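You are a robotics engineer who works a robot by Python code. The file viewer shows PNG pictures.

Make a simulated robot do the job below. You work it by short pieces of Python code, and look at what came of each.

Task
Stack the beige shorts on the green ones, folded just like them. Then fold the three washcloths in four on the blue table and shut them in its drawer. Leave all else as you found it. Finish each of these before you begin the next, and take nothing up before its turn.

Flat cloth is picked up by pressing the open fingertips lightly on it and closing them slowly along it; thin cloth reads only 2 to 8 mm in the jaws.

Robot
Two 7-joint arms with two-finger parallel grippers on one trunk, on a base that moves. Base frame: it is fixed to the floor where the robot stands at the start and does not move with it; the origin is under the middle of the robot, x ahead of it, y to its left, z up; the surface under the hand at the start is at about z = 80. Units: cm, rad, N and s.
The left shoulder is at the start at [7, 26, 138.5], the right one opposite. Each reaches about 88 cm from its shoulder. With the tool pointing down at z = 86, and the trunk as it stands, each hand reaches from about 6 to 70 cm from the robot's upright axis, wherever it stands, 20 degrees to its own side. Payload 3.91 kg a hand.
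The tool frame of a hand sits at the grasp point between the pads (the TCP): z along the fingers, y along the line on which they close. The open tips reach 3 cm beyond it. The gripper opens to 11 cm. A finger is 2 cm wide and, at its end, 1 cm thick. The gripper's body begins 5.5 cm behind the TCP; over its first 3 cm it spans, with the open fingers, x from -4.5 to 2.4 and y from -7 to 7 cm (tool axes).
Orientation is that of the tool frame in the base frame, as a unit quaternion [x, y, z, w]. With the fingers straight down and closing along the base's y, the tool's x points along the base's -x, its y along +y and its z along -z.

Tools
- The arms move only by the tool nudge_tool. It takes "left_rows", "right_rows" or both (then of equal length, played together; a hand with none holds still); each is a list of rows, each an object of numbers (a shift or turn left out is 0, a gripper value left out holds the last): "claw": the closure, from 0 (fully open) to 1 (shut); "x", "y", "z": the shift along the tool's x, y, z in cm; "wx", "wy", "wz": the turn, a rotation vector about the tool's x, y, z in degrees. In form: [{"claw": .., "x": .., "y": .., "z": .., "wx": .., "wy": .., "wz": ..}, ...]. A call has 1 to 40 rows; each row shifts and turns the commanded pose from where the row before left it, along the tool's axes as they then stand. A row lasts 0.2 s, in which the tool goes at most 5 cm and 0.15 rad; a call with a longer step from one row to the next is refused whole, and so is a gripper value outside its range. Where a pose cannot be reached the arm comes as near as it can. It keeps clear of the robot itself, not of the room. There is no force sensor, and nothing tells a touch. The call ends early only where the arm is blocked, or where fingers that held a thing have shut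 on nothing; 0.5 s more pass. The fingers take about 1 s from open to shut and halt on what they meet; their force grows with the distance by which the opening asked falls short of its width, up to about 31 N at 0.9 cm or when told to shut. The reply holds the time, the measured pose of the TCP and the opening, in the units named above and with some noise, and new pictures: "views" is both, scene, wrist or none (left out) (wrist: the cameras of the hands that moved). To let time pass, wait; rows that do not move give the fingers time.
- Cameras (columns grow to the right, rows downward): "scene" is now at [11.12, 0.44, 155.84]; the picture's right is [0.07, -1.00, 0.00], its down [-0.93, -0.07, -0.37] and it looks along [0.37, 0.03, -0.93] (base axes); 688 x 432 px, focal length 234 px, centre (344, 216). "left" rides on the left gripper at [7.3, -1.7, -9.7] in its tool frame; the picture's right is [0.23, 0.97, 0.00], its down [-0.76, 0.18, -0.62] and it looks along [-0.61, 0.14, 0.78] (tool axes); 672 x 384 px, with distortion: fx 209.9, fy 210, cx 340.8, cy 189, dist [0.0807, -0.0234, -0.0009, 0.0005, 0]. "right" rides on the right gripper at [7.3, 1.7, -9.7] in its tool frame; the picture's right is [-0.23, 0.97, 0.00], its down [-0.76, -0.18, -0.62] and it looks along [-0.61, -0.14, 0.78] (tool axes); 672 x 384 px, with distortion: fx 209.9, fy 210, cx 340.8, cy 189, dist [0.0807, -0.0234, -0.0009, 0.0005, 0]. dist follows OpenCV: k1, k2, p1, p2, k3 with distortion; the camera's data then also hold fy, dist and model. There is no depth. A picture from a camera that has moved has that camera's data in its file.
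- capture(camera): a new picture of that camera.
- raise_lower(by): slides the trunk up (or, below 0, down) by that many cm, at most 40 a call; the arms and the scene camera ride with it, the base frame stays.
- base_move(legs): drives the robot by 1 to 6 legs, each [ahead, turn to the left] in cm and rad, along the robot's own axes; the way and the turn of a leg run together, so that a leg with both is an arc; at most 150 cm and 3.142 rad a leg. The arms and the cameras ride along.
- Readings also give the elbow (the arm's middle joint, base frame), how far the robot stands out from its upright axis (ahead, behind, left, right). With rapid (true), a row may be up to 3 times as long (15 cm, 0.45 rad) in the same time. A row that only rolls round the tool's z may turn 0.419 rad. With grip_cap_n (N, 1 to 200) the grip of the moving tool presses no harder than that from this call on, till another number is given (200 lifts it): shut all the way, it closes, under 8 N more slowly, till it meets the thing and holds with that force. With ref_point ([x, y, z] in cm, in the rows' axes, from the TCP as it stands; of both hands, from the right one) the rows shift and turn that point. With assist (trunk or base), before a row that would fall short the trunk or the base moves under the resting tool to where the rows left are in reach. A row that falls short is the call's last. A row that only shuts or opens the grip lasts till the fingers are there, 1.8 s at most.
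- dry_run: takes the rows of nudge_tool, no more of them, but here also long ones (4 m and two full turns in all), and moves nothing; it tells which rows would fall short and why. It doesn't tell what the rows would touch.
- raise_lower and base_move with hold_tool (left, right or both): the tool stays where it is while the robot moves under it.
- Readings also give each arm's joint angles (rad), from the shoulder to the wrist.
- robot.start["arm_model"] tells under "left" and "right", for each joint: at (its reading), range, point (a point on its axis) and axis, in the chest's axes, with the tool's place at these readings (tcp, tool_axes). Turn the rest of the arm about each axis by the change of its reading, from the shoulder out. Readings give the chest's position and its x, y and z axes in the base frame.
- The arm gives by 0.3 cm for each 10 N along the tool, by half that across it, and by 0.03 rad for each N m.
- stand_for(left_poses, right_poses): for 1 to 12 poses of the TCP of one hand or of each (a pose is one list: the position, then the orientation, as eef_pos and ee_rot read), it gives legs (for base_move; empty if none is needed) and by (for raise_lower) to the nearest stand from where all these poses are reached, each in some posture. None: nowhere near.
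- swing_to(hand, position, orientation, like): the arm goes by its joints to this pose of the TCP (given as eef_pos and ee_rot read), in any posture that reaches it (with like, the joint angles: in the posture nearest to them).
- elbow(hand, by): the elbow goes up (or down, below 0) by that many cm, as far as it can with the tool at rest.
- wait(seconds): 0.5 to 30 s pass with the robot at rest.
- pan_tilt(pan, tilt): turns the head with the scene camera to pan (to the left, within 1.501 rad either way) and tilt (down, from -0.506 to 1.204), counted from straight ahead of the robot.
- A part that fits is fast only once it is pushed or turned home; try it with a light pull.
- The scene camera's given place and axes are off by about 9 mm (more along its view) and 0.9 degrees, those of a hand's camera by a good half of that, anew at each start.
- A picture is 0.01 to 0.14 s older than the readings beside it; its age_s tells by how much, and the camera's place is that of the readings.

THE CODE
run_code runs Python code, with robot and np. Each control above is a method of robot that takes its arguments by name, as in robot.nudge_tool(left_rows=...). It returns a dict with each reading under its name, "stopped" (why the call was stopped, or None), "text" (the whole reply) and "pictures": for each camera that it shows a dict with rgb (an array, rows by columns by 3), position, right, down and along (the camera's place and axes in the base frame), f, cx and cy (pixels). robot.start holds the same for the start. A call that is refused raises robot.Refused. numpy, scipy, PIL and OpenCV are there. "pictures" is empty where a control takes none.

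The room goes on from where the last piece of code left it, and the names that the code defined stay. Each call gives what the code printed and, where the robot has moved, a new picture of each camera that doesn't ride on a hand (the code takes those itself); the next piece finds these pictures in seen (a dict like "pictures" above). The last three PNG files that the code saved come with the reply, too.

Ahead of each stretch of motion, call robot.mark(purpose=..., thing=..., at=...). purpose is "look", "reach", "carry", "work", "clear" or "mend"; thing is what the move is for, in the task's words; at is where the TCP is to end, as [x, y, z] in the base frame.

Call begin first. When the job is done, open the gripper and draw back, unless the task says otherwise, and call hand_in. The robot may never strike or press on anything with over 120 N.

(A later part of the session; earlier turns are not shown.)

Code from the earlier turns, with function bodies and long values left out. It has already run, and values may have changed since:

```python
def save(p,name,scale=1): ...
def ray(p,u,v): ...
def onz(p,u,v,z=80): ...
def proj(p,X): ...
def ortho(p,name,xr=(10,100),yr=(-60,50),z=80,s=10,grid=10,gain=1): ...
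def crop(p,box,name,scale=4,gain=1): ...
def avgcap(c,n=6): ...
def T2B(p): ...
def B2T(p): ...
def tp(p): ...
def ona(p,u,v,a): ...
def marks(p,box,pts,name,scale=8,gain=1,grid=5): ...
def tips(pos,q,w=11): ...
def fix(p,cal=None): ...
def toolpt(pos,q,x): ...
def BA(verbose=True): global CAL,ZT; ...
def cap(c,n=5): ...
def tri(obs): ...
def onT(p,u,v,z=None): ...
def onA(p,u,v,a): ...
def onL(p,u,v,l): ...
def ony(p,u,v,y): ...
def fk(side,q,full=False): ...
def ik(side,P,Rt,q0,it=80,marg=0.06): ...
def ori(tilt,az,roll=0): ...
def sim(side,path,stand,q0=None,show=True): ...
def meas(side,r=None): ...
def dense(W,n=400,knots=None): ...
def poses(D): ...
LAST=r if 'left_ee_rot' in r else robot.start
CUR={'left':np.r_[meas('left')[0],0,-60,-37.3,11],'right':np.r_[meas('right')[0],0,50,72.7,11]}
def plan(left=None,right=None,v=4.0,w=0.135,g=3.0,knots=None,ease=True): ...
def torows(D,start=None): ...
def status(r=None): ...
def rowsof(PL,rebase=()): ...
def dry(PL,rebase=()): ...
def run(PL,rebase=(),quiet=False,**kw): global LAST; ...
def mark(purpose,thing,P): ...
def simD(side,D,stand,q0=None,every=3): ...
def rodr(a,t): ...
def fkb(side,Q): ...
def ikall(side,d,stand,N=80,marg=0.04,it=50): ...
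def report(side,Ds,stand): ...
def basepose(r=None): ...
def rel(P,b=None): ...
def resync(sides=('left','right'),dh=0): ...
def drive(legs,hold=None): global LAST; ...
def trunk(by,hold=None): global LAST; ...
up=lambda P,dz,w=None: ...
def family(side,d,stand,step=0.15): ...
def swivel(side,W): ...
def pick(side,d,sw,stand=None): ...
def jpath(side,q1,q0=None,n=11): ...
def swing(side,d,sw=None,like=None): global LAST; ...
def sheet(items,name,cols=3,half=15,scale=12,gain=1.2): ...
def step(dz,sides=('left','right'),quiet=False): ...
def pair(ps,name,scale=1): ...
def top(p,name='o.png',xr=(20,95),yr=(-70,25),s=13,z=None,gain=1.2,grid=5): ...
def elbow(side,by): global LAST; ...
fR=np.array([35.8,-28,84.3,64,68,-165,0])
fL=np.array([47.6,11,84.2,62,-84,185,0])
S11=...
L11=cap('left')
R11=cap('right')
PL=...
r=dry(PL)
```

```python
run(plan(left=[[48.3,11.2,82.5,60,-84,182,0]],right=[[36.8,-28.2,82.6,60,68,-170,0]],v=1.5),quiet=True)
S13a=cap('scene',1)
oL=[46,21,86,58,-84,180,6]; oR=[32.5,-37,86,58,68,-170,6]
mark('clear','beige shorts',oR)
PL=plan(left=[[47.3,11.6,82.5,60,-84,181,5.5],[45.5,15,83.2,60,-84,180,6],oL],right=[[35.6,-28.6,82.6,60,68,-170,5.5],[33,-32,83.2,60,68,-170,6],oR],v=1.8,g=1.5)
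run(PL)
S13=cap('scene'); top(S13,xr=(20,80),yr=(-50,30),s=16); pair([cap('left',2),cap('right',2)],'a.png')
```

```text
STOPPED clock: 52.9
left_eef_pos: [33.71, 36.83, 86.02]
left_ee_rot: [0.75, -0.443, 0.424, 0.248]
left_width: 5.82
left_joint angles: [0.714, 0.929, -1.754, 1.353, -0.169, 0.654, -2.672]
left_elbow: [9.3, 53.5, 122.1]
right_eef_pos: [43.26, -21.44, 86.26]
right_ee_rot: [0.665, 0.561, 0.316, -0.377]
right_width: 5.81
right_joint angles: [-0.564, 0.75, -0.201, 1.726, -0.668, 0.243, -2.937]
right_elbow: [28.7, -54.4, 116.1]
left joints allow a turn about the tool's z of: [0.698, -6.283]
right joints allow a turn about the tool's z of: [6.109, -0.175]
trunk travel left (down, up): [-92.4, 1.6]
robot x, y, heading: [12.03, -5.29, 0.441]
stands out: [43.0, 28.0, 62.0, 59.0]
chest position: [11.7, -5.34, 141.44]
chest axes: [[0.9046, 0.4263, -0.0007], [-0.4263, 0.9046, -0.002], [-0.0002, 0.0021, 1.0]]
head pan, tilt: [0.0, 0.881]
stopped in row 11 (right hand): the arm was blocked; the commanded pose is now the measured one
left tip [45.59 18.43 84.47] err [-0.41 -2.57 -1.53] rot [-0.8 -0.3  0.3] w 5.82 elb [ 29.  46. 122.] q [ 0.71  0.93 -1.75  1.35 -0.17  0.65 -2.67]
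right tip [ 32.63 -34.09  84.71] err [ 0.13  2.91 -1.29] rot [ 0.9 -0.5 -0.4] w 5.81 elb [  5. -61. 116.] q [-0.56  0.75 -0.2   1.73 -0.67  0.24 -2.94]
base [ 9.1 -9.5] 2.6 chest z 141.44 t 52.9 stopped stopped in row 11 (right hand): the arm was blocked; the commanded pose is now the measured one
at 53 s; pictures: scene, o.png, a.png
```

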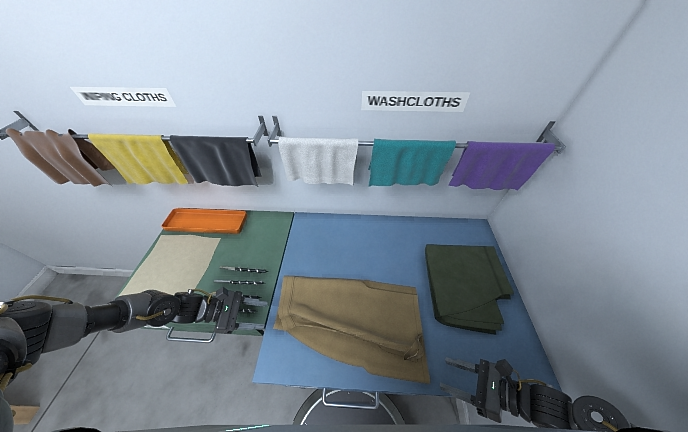

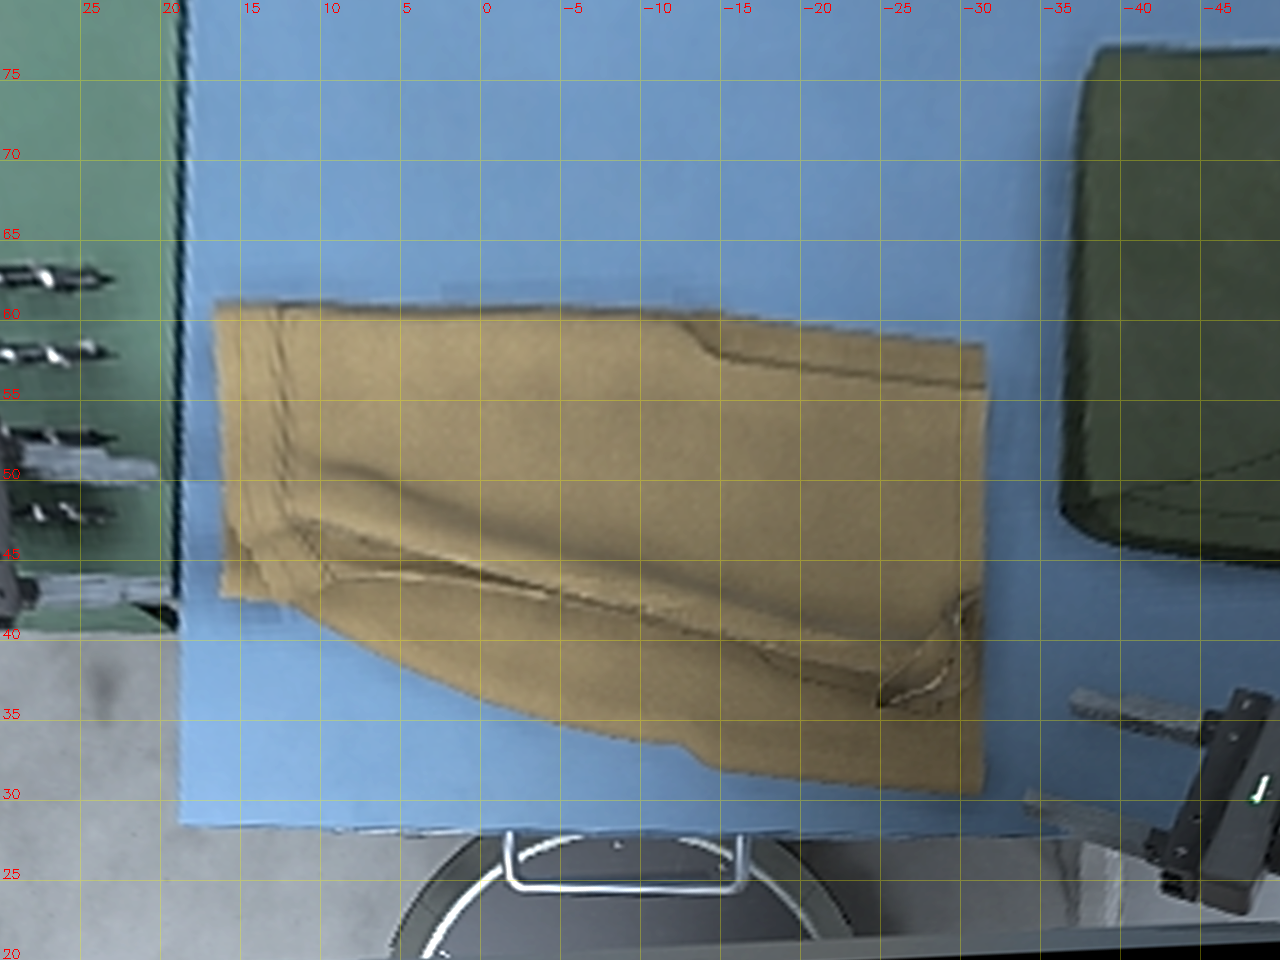

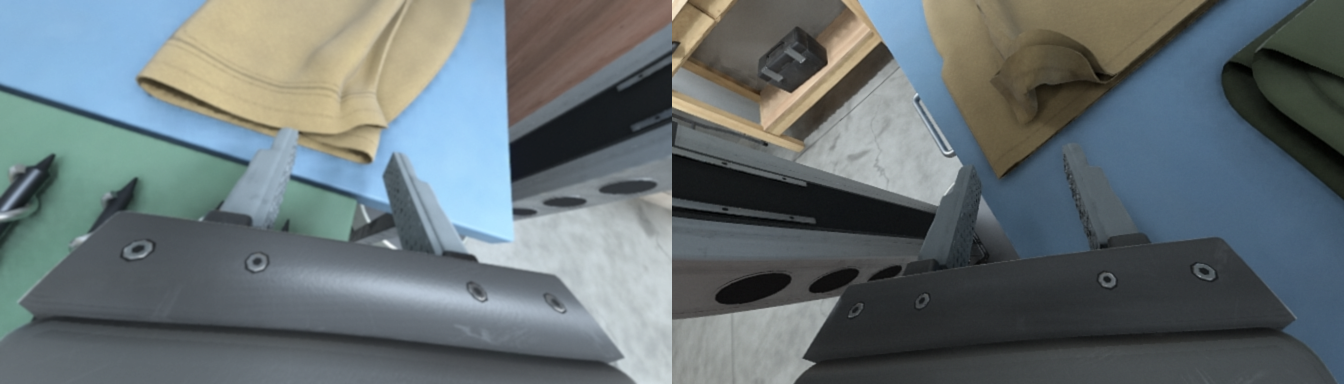

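```python
L13=cap('left'); R13=cap('right')
marks(S13,(260,260,450,400),[],'a.png',7,1.3,10)
marks(L13,(230,0,500,180),[],'b.png',5,1.0,10)
marks(R13,(220,0,500,190),[],'c.png',5,1.6,10)
resync(); print(CUR)
```

```text
{'left': array([ 45.5946711 ,  18.42573941,  84.46763802,  58.83803992,
       -83.58196386, 180.24507177,   6.        ]), 'right': array([  32.62614539,  -34.09266896,   84.71346375,   58.9679234 ,
         67.4928487 , -170.12068651,    6.        ])}
at 53 s; pictures: a.png, b.png, c.png
```

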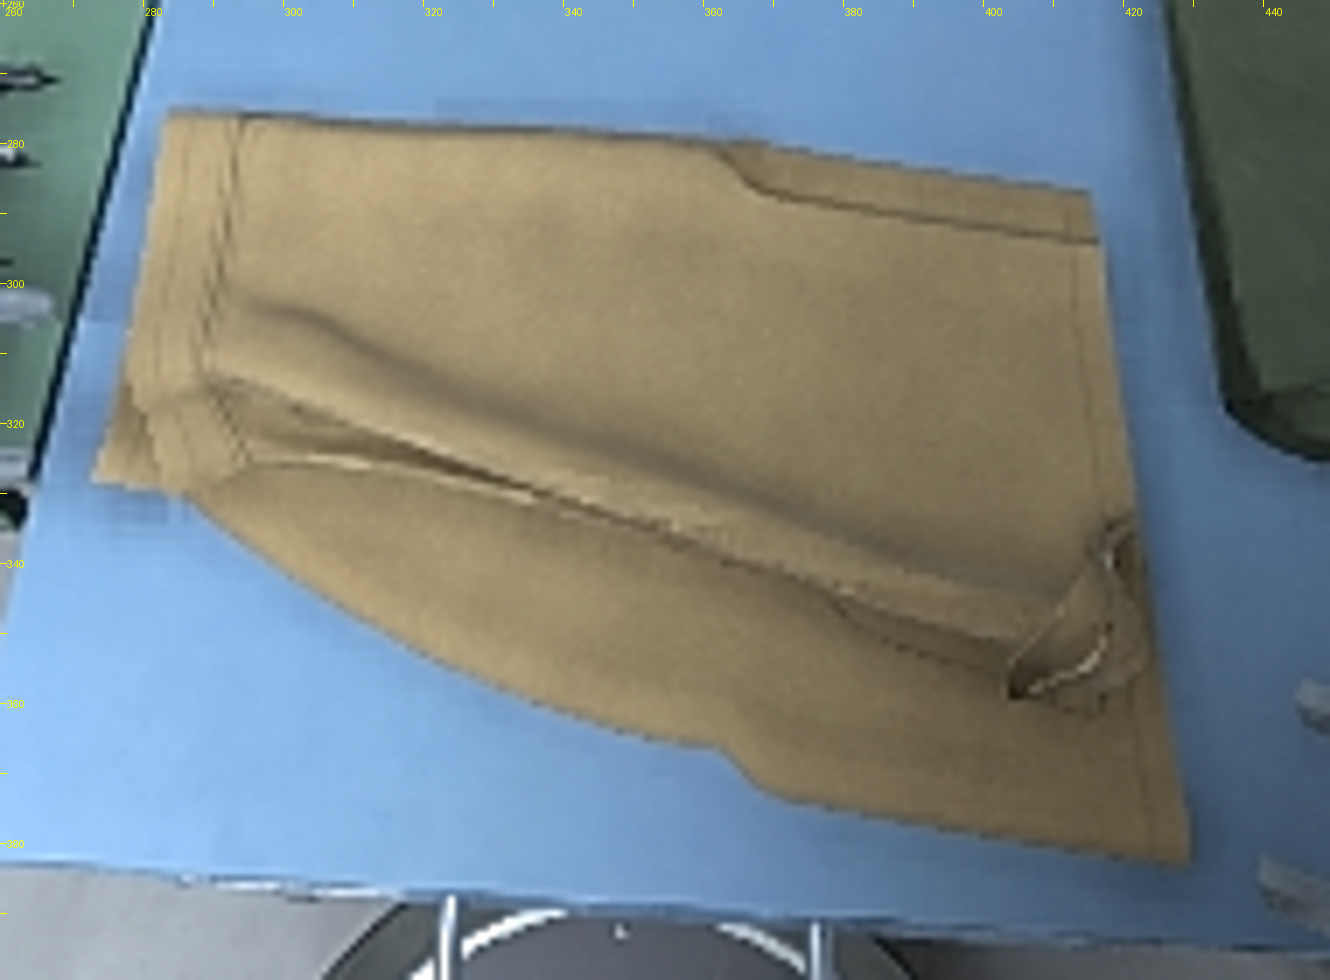

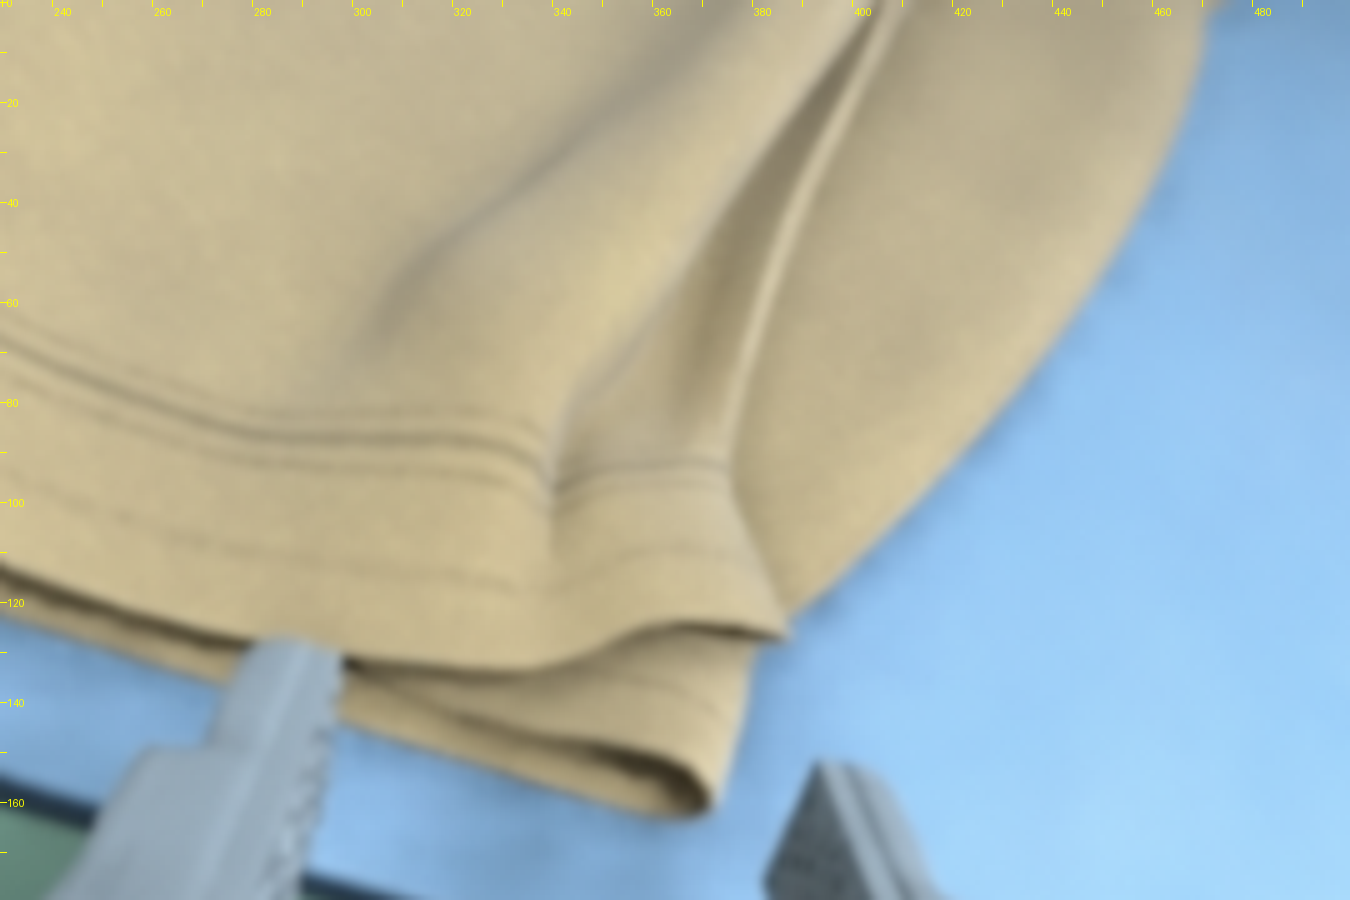

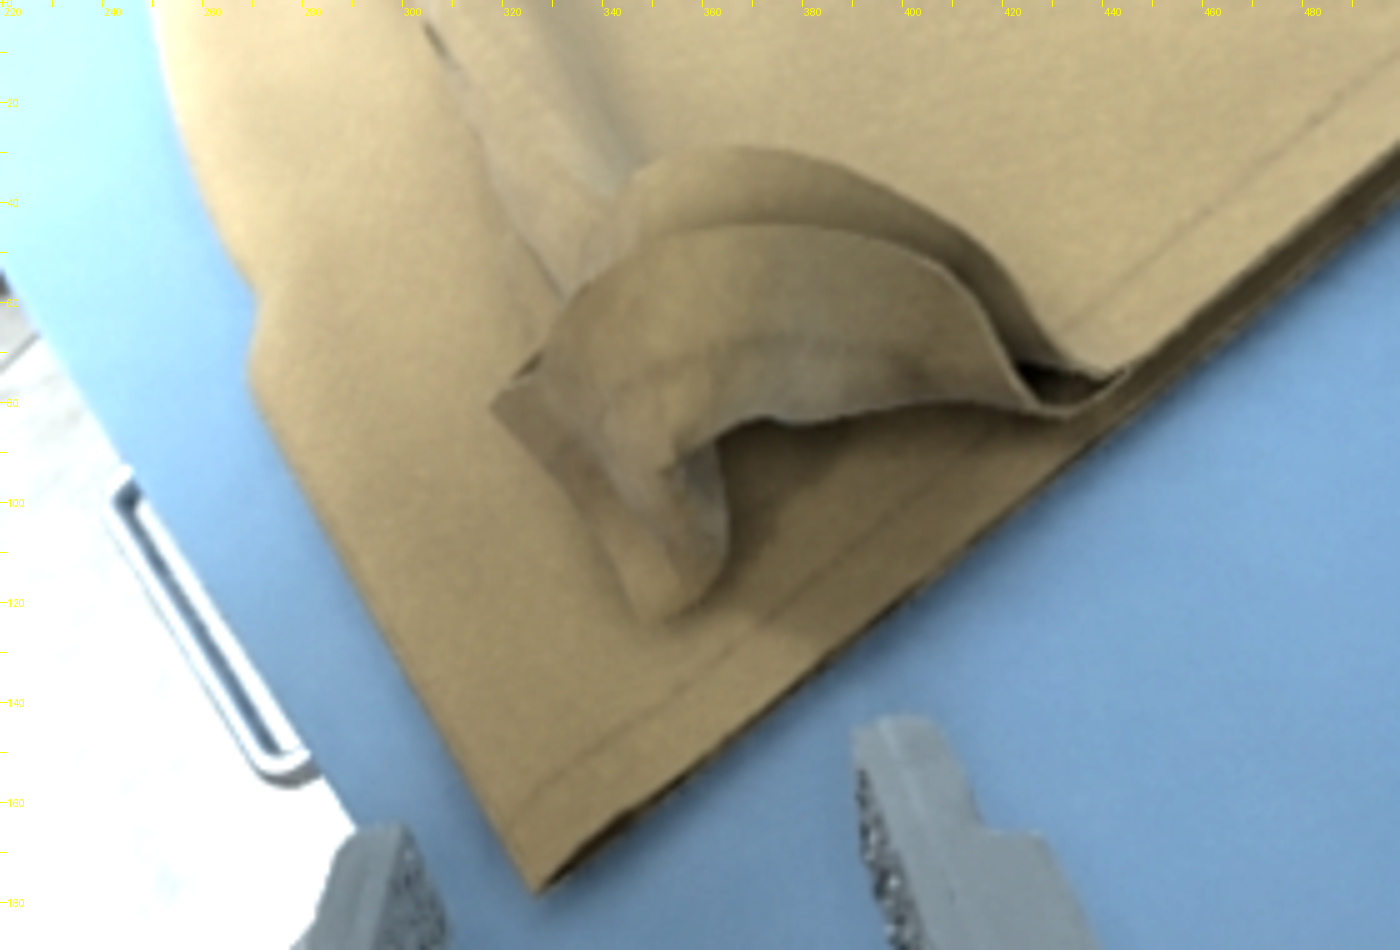

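```python
print('hem corner',B2T(tri([(S13,404.5,359),(R13,317.5,80.5)])))
print('hem cusp',B2T(tri([(S13,417,361.5),(R13,351,124)])))
print('hem arch',B2T(tri([(S13,417.5,350),(R13,400,49)])),B2T(tri([(S13,412,356.5),(R13,355,46)])))
print('waist corner',B2T(tri([(S13,284,331),(L13,388,127)])),'band',B2T(tri([(S13,295,326),(L13,375.5,93)])),'lower corner',B2T(tri([(S13,272.5,328),(L13,373,162)])))
def chk(PL,verbose=False,b=None,q0=None):
    ok=True; b=basepose() if b is None else b
    for s in PL:
        out=sim(s,[(d[:3],ori(*d[3:6])) for d in PL[s]],b,np.array(LAST[s+'_joint angles']) if q0 is None else q0[s],False)
        W=np.array([o[2] for o in out]); e=max(o[1] for o in out); Q=np.array([o[0] for o in out])
        cam=np.array([d[:3]+ori(*d[3:6])@[8.3,-1.7 if s=='left' else 1.7,-13.7] for d in PL[s]])
        print(s,'n',len(W)-1,'err %.1f'%e,'elbow l %.0f..%.0f (end %.0f) zmin %.0f'%(W[:,3,1].min(),W[:,3,1].max(),W[-1,3,1],W[:,3,2].min()),'wrist lmin %.0f amax %.0f'%(W[:,4:6,1].min(),W[:,4:6,0].max()),'cam zmin %.1f'%cam[:,2].min(),'j2min %.2f'%Q[:,1].min(),'qend',Q[-1].round(2))
        if verbose:
            for d,w,q in list(zip(PL[s],W,Q))[::verbose]: print('  ',d.round(0),q.round(2),w[3].round(0))
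        if W[2:,3,1].min(initial=0)<-58.5 or W[:,4:6,1].min()<-61.5: ok=False; print('  !! near the side wall')
    return ok
PL=plan(right=[[34.5,-30,88,45,62,-130,5],[36,-26.5,90,20,55,-40,5],[36,-26,89,0,50,50,4]]); chk(PL,2)
```

```text
hem corner [ 35.43617876 -24.41970336  83.27238213]
hem cusp [ 35.40522287 -28.54211058  80.64884805]
hem arch [ 39.28724675 -28.91189111  84.28866214] [ 37.31320875 -26.63562846  85.06980551]
waist corner [41.95370813 12.23621902 80.99272456] band [43.67433266  8.98871385 80.9877788 ] lower corner [42.67296844 16.12576503 80.94465451]
right n 33 err 3.0 elbow l -61..-49 (end -54) zmin 110 wrist lmin -57 amax 42 cam zmin 98.5 j2min 0.50 qend [ 0.72  0.62 -1.5   2.14 -1.41 -0.79  2.94]
   [  33.  -34.   85.   59.   67. -170.    6.] [-0.57  0.75 -0.2   1.73 -0.67  0.24 -2.94] [  6. -61. 116.]
   [  33.  -33.   86.   55.   66. -161.    5.] [-0.59  0.72 -0.15  1.86 -0.67  0.06 -2.7 ] [  4. -60. 116.]
   [  34.  -31.   87.   51.   64. -147.    5.] [-0.6   0.69 -0.13  1.97 -0.69 -0.12 -2.39] [  4. -60. 115.]
   [  34.  -30.   88.   46.   62. -134.    5.] [-0.58  0.66 -0.12  2.06 -0.73 -0.29 -2.09] [  4. -59. 115.]
   [  35.  -29.   88.   42.   61. -120.    5.] [-0.55  0.64 -0.13  2.13 -0.77 -0.44 -1.77] [  4. -58. 114.]
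   [  35.  -29.   89.   38.   60. -107.    5.] [-0.51  0.62 -0.16  2.18 -0.83 -0.59 -1.44] [  5. -57. 113.]
   [ 35. -28.  89.  34.  59. -93.   5.] [-0.45  0.61 -0.2   2.23 -0.9  -0.72 -1.08] [  7. -57. 112.]
   [ 36. -27.  90.  30.  58. -79.   5.] [-0.36  0.61 -0.26  2.26 -1.01 -0.83 -0.68] [  9. -56. 111.]
   [ 36. -27.  90.  27.  57. -65.   5.] [-0.25  0.61 -0.35  2.28 -1.15 -0.93 -0.22] [ 13. -56. 110.]
   [ 36. -27.  90.  23.  56. -52.   5.] [-0.11  0.62 -0.48  2.3  -1.33 -0.99  0.31] [ 17. -56. 110.]
   [ 36. -26.  90.  19.  55. -38.   5.] [ 0.12  0.68 -0.78  2.3  -1.41 -1.02  0.88] [ 24. -57. 111.]
   [ 36. -26.  90.  16.  54. -24.   5.] [ 0.42  0.71 -1.18  2.3  -1.41 -1.02  1.44] [ 31. -57. 114.]
   [ 36. -26.  90.  13.  53. -10.   5.] [ 0.67  0.66 -1.49  2.29 -1.41 -0.99  1.94] [ 38. -55. 117.]
   [ 36. -26.  90.  10.  52.   4.   5.] [ 0.82  0.59 -1.69  2.27 -1.41 -0.93  2.36] [ 42. -53. 119.]
   [ 36. -26.  90.   7.  52.  18.   5.] [ 0.92  0.53 -1.8   2.25 -1.41 -0.88  2.72] [ 44. -50. 120.]
   [ 36. -26.  89.   4.  51.  32.   4.] [ 0.92  0.52 -1.78  2.21 -1.41 -0.81  2.94] [ 44. -50. 120.]
   [ 36. -26.  89.   1.  50.  46.   4.] [ 0.77  0.6  -1.56  2.15 -1.41 -0.78  2.94] [ 41. -53. 118.]
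  !! near the side wall
at 53 s; pictures: none, as the robot has not moved
```

```python
pR=np.array([35.7,-25.0,88,8,20,-95,6])
family('right',pR,basepose())
q,s=pick('right',pR,15); print(q.round(2),s); jpath('right',q)
```

```text
right [ 36. -25.  88.   8.  20. -95.]
  sw -30 [-0.42 -0.25  0.13  2.21 -0.95 -1.69 -1.26] elb [  4. -27. 107.]
  sw -15 [-0.43 -0.03 -0.13  2.22 -0.54 -1.68 -1.33] elb [  4. -34. 106.]
  sw  -1 [-0.38  0.17 -0.4   2.22 -0.12 -1.67 -1.41] elb [  6. -41. 106.]
  sw  15 [-0.25  0.37 -0.72  2.22  0.33 -1.67 -1.5 ] elb [ 11. -47. 106.]
  sw  31 [-0.04  0.5  -1.09  2.22  0.79 -1.68 -1.58] elb [ 18. -51. 107.]
  sw  45 [ 0.19  0.55 -1.46  2.21  1.17 -1.7  -1.65] elb [ 24. -52. 108.]
  sw  56 [ 0.36  0.54 -1.72  2.2   1.43 -1.72 -1.68] elb [ 29. -52. 110.]
  sw 105 [ 0.95  0.4  -1.95  2.2  -1.42 -0.96  1.46] elb [ 46. -46. 120.]
  sw 118 [ 1.11  0.31 -2.19  2.21 -1.2  -0.94  1.49] elb [ 49. -43. 123.]
[-0.25  0.37 -0.72  2.22  0.33 -1.67 -1.5 ] 14.887619661646108
tip [ 32.6 -33.9  84.7] cam [ 32.5 -42.2  98.5] wr [ 25.4 -51.4  96. ] elb [  5.6 -61.  116.1]
tip [ 34.8 -32.6  83.1] cam [ 34.9 -39.9  97.4] wr [ 26.5 -48.2  96.2] elb [  5.7 -59.8 114.8]
tip [ 36.9 -31.5  82.2] cam [ 37.2 -38.2  96.8] wr [ 27.6 -45.1  96.8] elb [  6.  -58.5 113.6]
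tip [ 38.8 -30.7  81.8] cam [ 39.3 -37.   96.6] wr [ 28.6 -42.   97.6] elb [  6.3 -57.2 112.4]
tip [ 40.3 -30.1  81.8] cam [ 40.9 -36.3  96.7] wr [ 29.5 -39.1  98.8] elb [  6.7 -55.8 111.3]
tip [ 41.3 -29.6  82.3] cam [ 41.8 -36.   97.1] wr [ 30.4 -36.4 100.2] elb [  7.2 -54.5 110.2]
tip [ 41.5 -29.1  83. ] cam [ 42.1 -35.9  97.6] wr [ 31.1 -33.9 101.8] elb [  7.8 -53.  109.2]
tip [ 41.1 -28.5  83.9] cam [ 41.5 -35.7  98.3] wr [ 31.8 -31.6 103.6] elb [  8.4 -51.6 108.3]
tip [ 40.  -27.6  85.1] cam [ 40.2 -35.4  99.2] wr [ 32.3 -29.5 105.6] elb [  9.1 -50.1 107.4]
tip [ 38.1 -26.5  86.4] cam [ 38.3 -34.8 100.2] wr [ 32.6 -27.6 107.7] elb [  9.9 -48.6 106.7]
tip [ 35.7 -25.   88. ] cam [ 35.9 -33.9 101.4] wr [ 32.8 -26.1 109.8] elb [ 10.7 -47.1 106. ]
at 53 s; pictures: none, as the robot has not moved
```

```python
mid=[35,-27,91,36,50,-125,6]
PL=plan(right=[[33.5,-31,87,50,62,-152,6],mid],w=0.14); chk(PL,2)
mark('mend','beige shorts',[35.7,-25,82.4,8,20,-95,4])
r=dry(PL)
if 'every row' in r['text']:
    run(PL); q,s=pick('right',pR,5); jpath('right',q)
```

```text
right n 9 err 0.0 elbow l -61..-55 (end -55) zmin 112 wrist lmin -57 amax 27 cam zmin 98.5 j2min 0.56 qend [-0.54  0.56 -0.2   2.31 -0.73 -0.8  -1.67]
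   [  33.  -34.   85.   59.   67. -170.    6.] [-0.57  0.75 -0.2   1.73 -0.67  0.24 -2.94] [  6. -61. 116.]
   [  33.  -32.   86.   54.   65. -161.    6.] [-0.61  0.72 -0.15  1.87 -0.66  0.05 -2.7 ] [  4. -60. 116.]
   [  34.  -31.   87.   49.   61. -149.    6.] [-0.63  0.66 -0.13  2.03 -0.66 -0.21 -2.4 ] [  3. -59. 115.]
   [  34.  -29.   89.   43.   56. -138.    6.] [-0.62  0.61 -0.13  2.17 -0.67 -0.47 -2.1 ] [  2. -57. 114.]
   [  35.  -27.   91.   37.   51. -128.    6.] [-0.56  0.57 -0.18  2.28 -0.71 -0.74 -1.76] [  3. -56. 113.]
  !! near the side wall
rows 9
every row is in reach
left tip [45.57 18.25 84.55] err [-0.03 -0.18  0.08] rot [ 0.1 -0.1  0. ] w 5.82 elb [ 29.  46. 122.] q [ 0.72  0.93 -1.75  1.36 -0.17  0.65 -2.67]
right tip [ 35.05 -27.26  91.02] err [ 0.05 -0.26  0.02] rot [ 0.4 -0.3  0. ] w 5.81 elb [  4. -56. 112.] q [-0.54  0.56 -0.2   2.31 -0.73 -0.79 -1.67]
base [ 9.1 -9.5] 2.6 chest z 141.34 t 55.1 stopped None
tip [ 35.  -27.2  91. ] cam [ 37.5 -36.4 104. ] wr [ 26.6 -37.3 108.7] elb [  3.6 -55.7 112.1]
tip [ 36.3 -27.4  90.6] cam [ 38.  -36.6 103.7] wr [ 27.3 -36.1 108.6] elb [  3.9 -54.5 111.2]
tip [ 37.3 -27.5  90.1] cam [ 38.4 -36.7 103.4] wr [ 27.9 -35.  108.6] elb [  4.1 -53.4 110.4]
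tip [ 38.1 -27.6  89.7] cam [ 38.6 -36.7 103. ] wr [ 28.6 -33.8 108.6] elb [  4.4 -52.2 109.7]
tip [ 38.5 -27.7  89.3] cam [ 38.7 -36.7 102.7] wr [ 29.2 -32.7 108.6] elb [  4.7 -51.  108.9]
tip [ 38.7 -27.7  88.9] cam [ 38.5 -36.6 102.4] wr [ 29.9 -31.6 108.7] elb [  5.1 -49.8 108.2]
tip [ 38.5 -27.5  88.6] cam [ 38.3 -36.3 102.1] wr [ 30.5 -30.5 108.8] elb [  5.5 -48.6 107.6]
tip [ 38.2 -27.1  88.3] cam [ 37.8 -35.9 101.8] wr [ 31.1 -29.4 109. ] elb [  6.  -47.4 107. ]
tip [ 37.5 -26.6  88.1] cam [ 37.3 -35.4 101.6] wr [ 31.7 -28.3 109.2] elb [  6.5 -46.1 106.4]
tip [ 36.7 -25.9  88. ] cam [ 36.6 -34.7 101.5] wr [ 32.3 -27.2 109.5] elb [  7.  -44.9 105.9]
tip [ 35.7 -25.   88. ] cam [ 35.9 -33.9 101.4] wr [ 32.8 -26.1 109.8] elb [  7.5 -43.6 105.5]
at 55 s; pictures: scene
```

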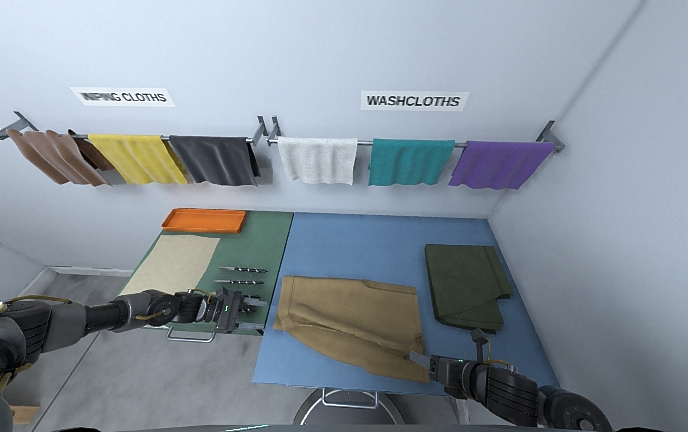

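```python
R14a=cap('right',3)
pR[2]=87
swing('right',pR,5)
R14=cap('right'); S14=cap('scene')
Xc=T2B([35.44,-24.42,83.27])
marks(R14,(230,30,470,220),[proj(fix(R14),Xc)],'a.png',5,1.6,10)
marks(R14a,(230,30,470,220),[proj(fix(R14a),Xc)],'b.png',4,1.6,10)
```

```text
left tip [45.58 18.27 84.52] err [-0.02 -0.15  0.05] rot [ 0.1 -0.1  0. ] w 5.82 elb [ 29.  46. 122.] q [ 0.71  0.93 -1.75  1.35 -0.17  0.65 -2.67]
right tip [ 35.72 -25.03  87.  ] err [ 0.02 -0.03 -0.  ] rot [ 0.1  0.  -0.1] w 5.81 elb [  7. -44. 106.] q [-0.34  0.24 -0.51  2.19  0.03 -1.64 -1.44]
base [ 9.1 -9.5] 2.6 chest z 141.35 t 56.8 stopped None
at 57 s; pictures: scene, a.png, b.png
```

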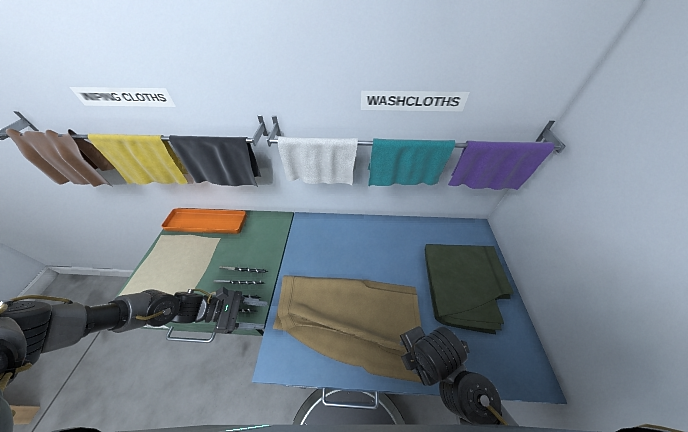

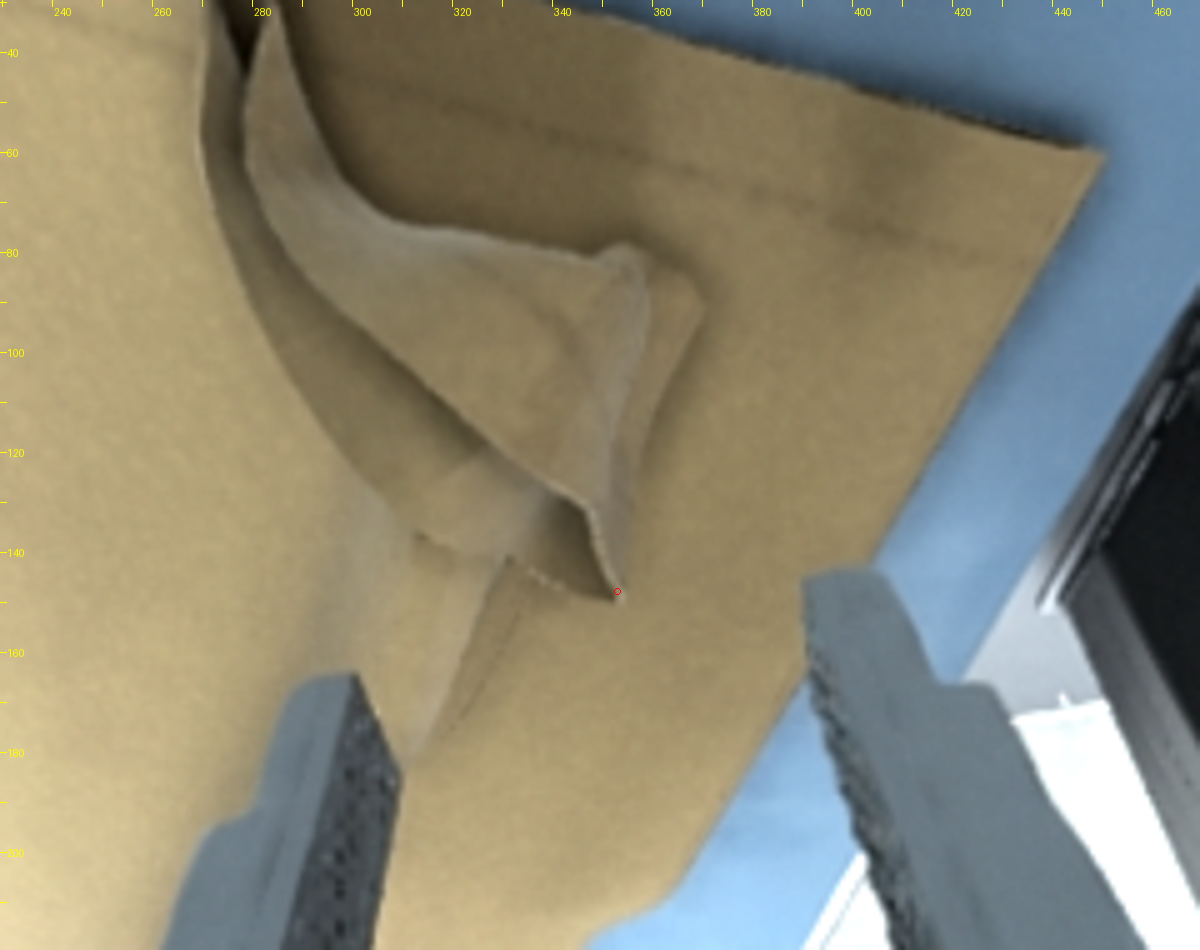

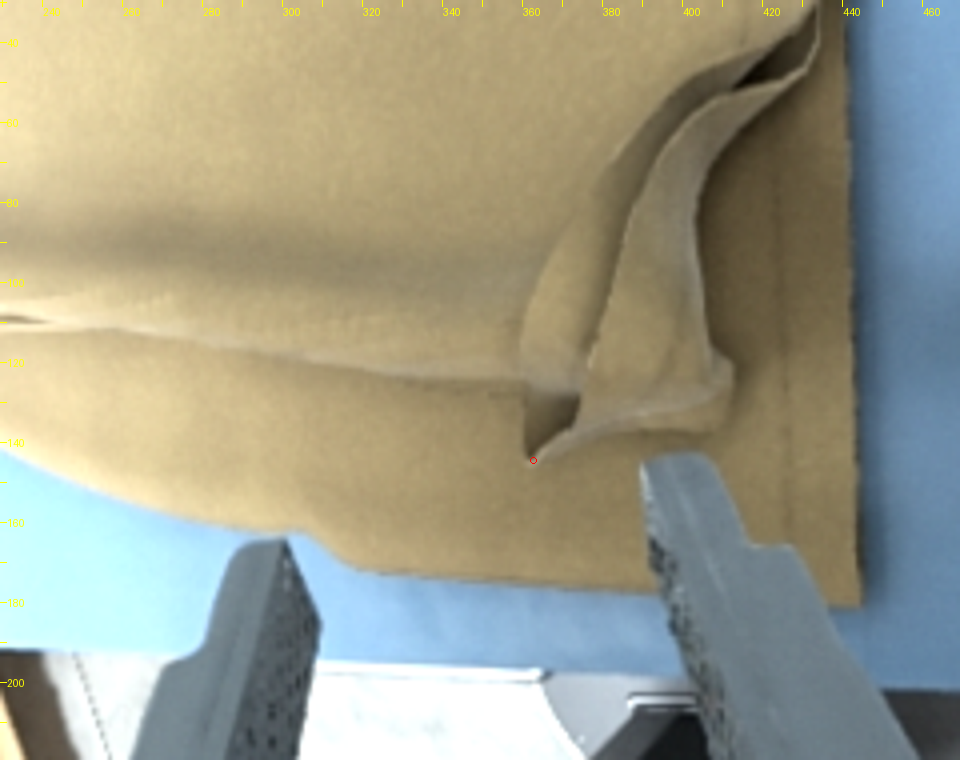

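```python
g=np.array([35.8,-25.1,82.5,8,20,-95,4.4])
run(plan(right=[up(g,1.5),g],v=2.5),quiet=True)
run(plan(right=[up(g,0,0)],g=1.2,ease=False))
Ra=cap('right',2)
PL=plan(right=[[36,-26.5,86.5,12,35,-95,0],[36,-30,94,22,60,-95,0]],v=2.5); chk(PL)
if 0.15<LAST['right_width']<1.5 and 'every row' in dry(PL)['text']:
    run(PL)
pair([Ra,cap('right',2),cap('left',2)],'a.png'); S15=cap('scene'); marks(S15,(260,260,450,400),[],'b.png',6,1.3,10)
```

```text
left tip [45.58 18.28 84.52] err [-0.01 -0.14  0.05] rot [ 0.1 -0.1  0. ] w 5.82 elb [ 29.  46. 122.] q [ 0.71  0.93 -1.75  1.35 -0.17  0.65 -2.67]
right tip [ 35.79 -25.06  82.47] err [-0.01  0.04 -0.03] rot [ 0.2 -0.1 -0. ] w 0.34 elb [  7. -43. 106.] q [-0.35  0.24 -0.5   2.05  0.03 -1.49 -1.44]
base [ 9.1 -9.5] 2.6 chest z 141.35 t 59.5 stopped None
right n 7 err 3.2 elbow l -43..-24 (end -24) zmin 106 wrist lmin -34 amax 33 cam zmin 95.9 j2min -0.34 qend [-0.42 -0.34  0.18  2.43  0.02 -1.84 -2.94]
rows 7
right hand would fall short: row 6, 7 (row 6: joint 7 at its end (1 is at the shoulder); short by 2.1 cm and 0.122 rad; another posture of the arm reaches the last pose; with assist the robot looks for a place from which the rows are in reach)
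at 60 s; pictures: scene, a.png, b.png
```

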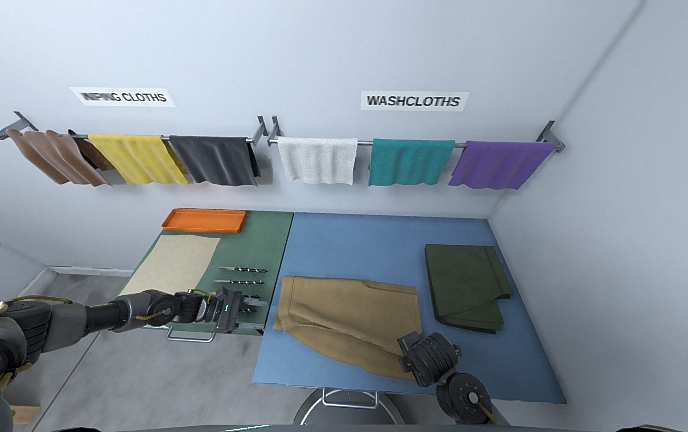

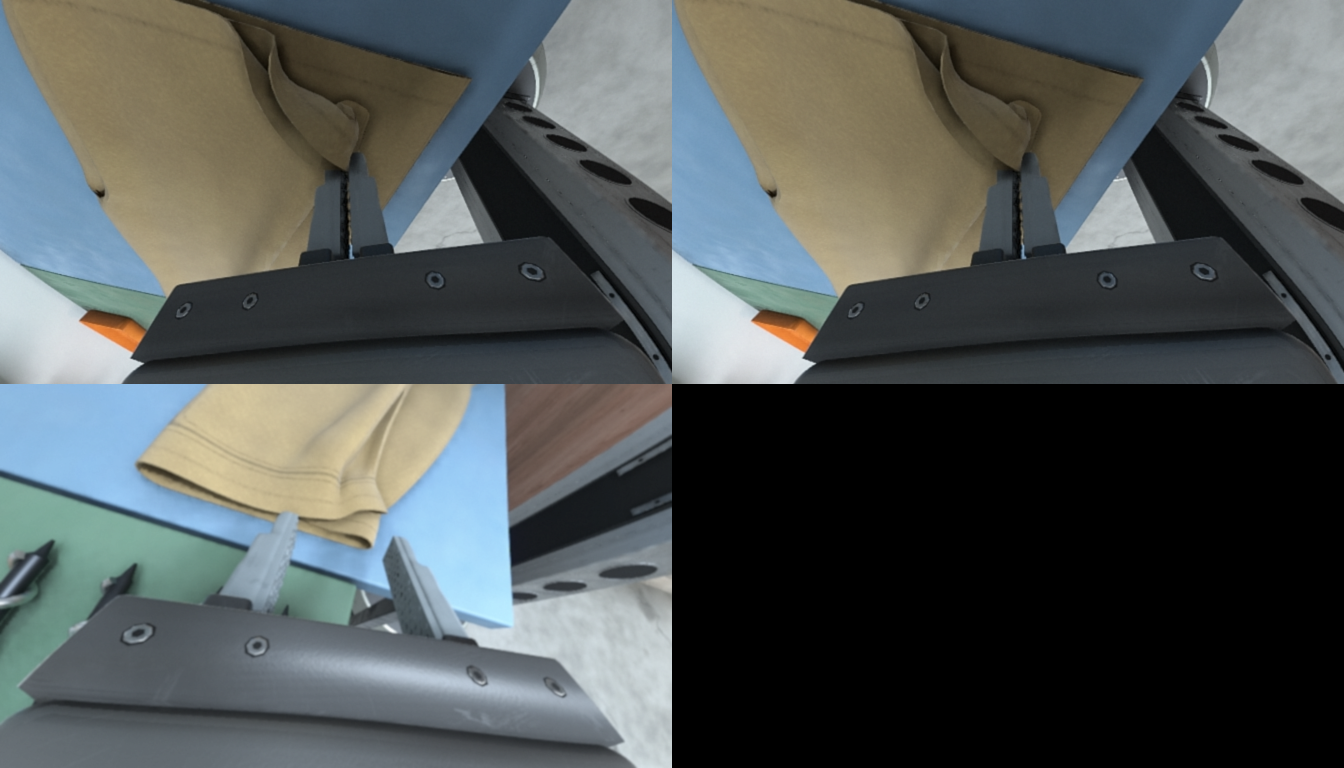

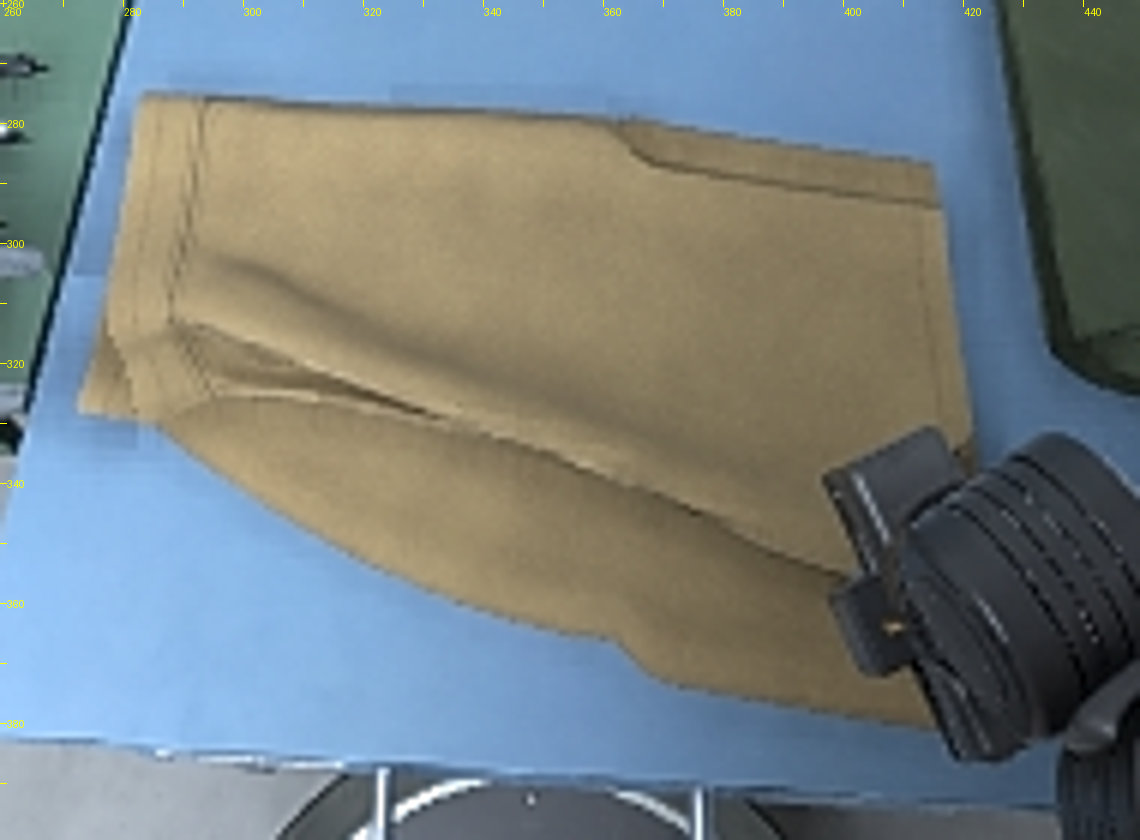

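```python
PL=plan(right=[[36,-26.5,87,14,20,-99,0],[36.5,-31,97,28,20,-105,0]],v=2.5); ok=chk(PL)
if ok and 'every row' in dry(PL)['text']:
    run(PL)
    pair([cap('right',2),cap('left',2)],'a.png'); S15=cap('scene'); marks(S15,(260,260,450,400),[],'b.png',6,1.3,10)
```

```text
right n 8 err 2.9 elbow l -61..-43 (end -61) zmin 106 wrist lmin -41 amax 33 cam zmin 95.9 j2min 0.24 qend [-0.35  0.78 -0.67  2.45  0.   -1.25 -1.13]
  !! near the side wall
at 60 s; pictures: none, as the robot has not moved
```

```python
PL=plan(right=[[37,-26.5,87,10,15,-102,0],[43,-31.5,98,22,0,-122,0]],v=2.5); ok=chk(PL)
if ok and 'every row' in dry(PL)['text']:
    run(PL)
    pair([cap('right',2),cap('left',2)],'a.png'); S15=cap('scene'); marks(S15,(260,260,450,400),[],'b.png',6,1.3,10)
```

```text
right n 9 err 0.4 elbow l -46..-43 (end -45) zmin 105 wrist lmin -35 amax 35 cam zmin 95.9 j2min 0.24 qend [-0.27  0.28 -0.31  2.45  0.01 -1.76 -1.68]
rows 9
every row is in reach
left tip [45.58 18.28 84.51] err [-0.01 -0.14  0.04] rot [ 0.1 -0.1  0. ] w 5.82 elb [ 29.  46. 122.] q [ 0.71  0.93 -1.75  1.35 -0.17  0.65 -2.67]
right tip [ 42.99 -31.45  98.03] err [-0.01  0.05  0.03] rot [0.1 0.2 0. ] w 0.32 elb [ 10. -46. 105.] q [-0.27  0.3  -0.34  2.47  0.03 -1.77 -1.67]
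base [ 9.1 -9.5] 2.6 chest z 141.35 t 61.8 stopped None
at 63 s; pictures: scene, a.png, b.png
```

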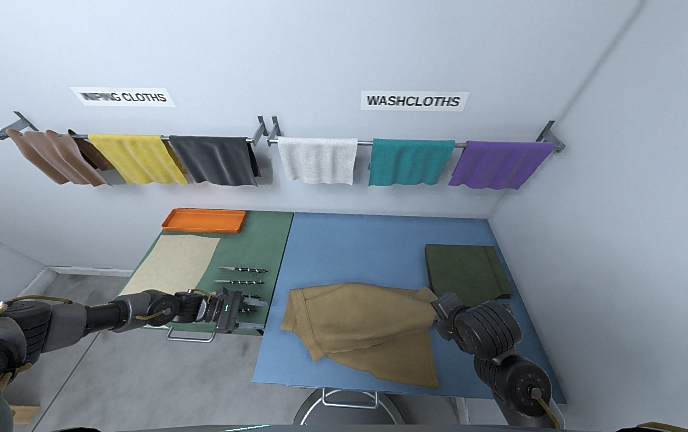

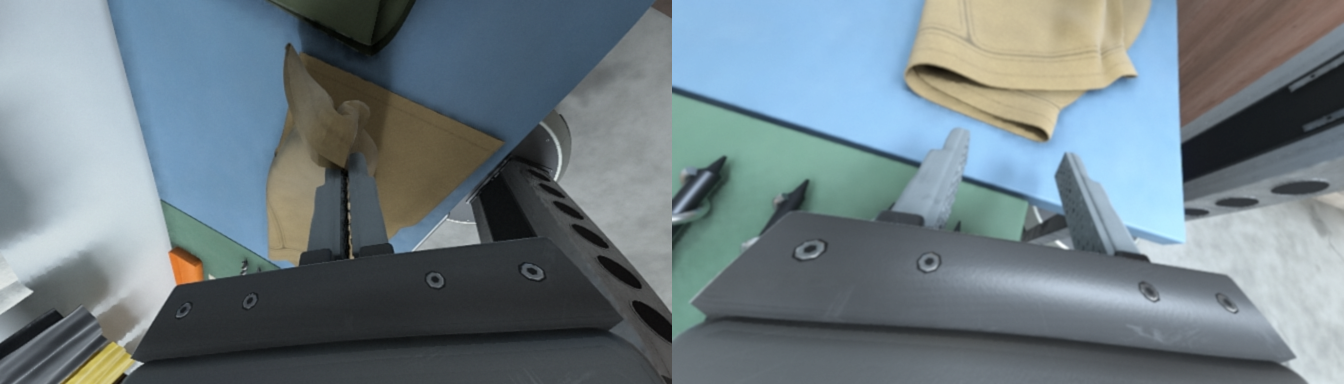

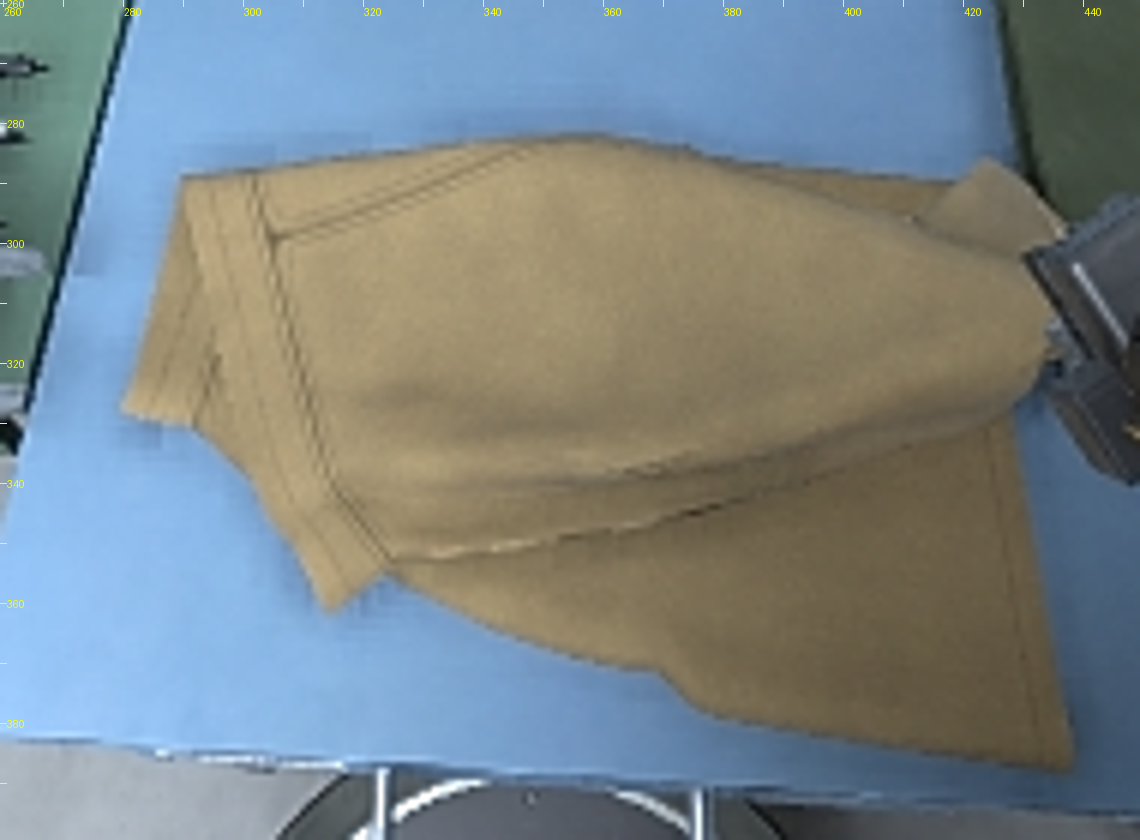

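```python
S15=cap('scene'); L15=cap('left'); R15=cap('right')
top(S15,xr=(20,80),yr=(-50,30),s=16)
marks(R15,(240,20,520,280),[],'a.png',4,1.9,10)
marks(L15,(200,0,520,180),[],'b.png',4,1.0,10)
print('waist corner',B2T(tri([(S15,314.5,362),(L15,466.5,77)])))
```

```text
waist corner [33.98441559  1.51125973 80.21317797]
at 63 s; pictures: o.png, a.png, b.png
```

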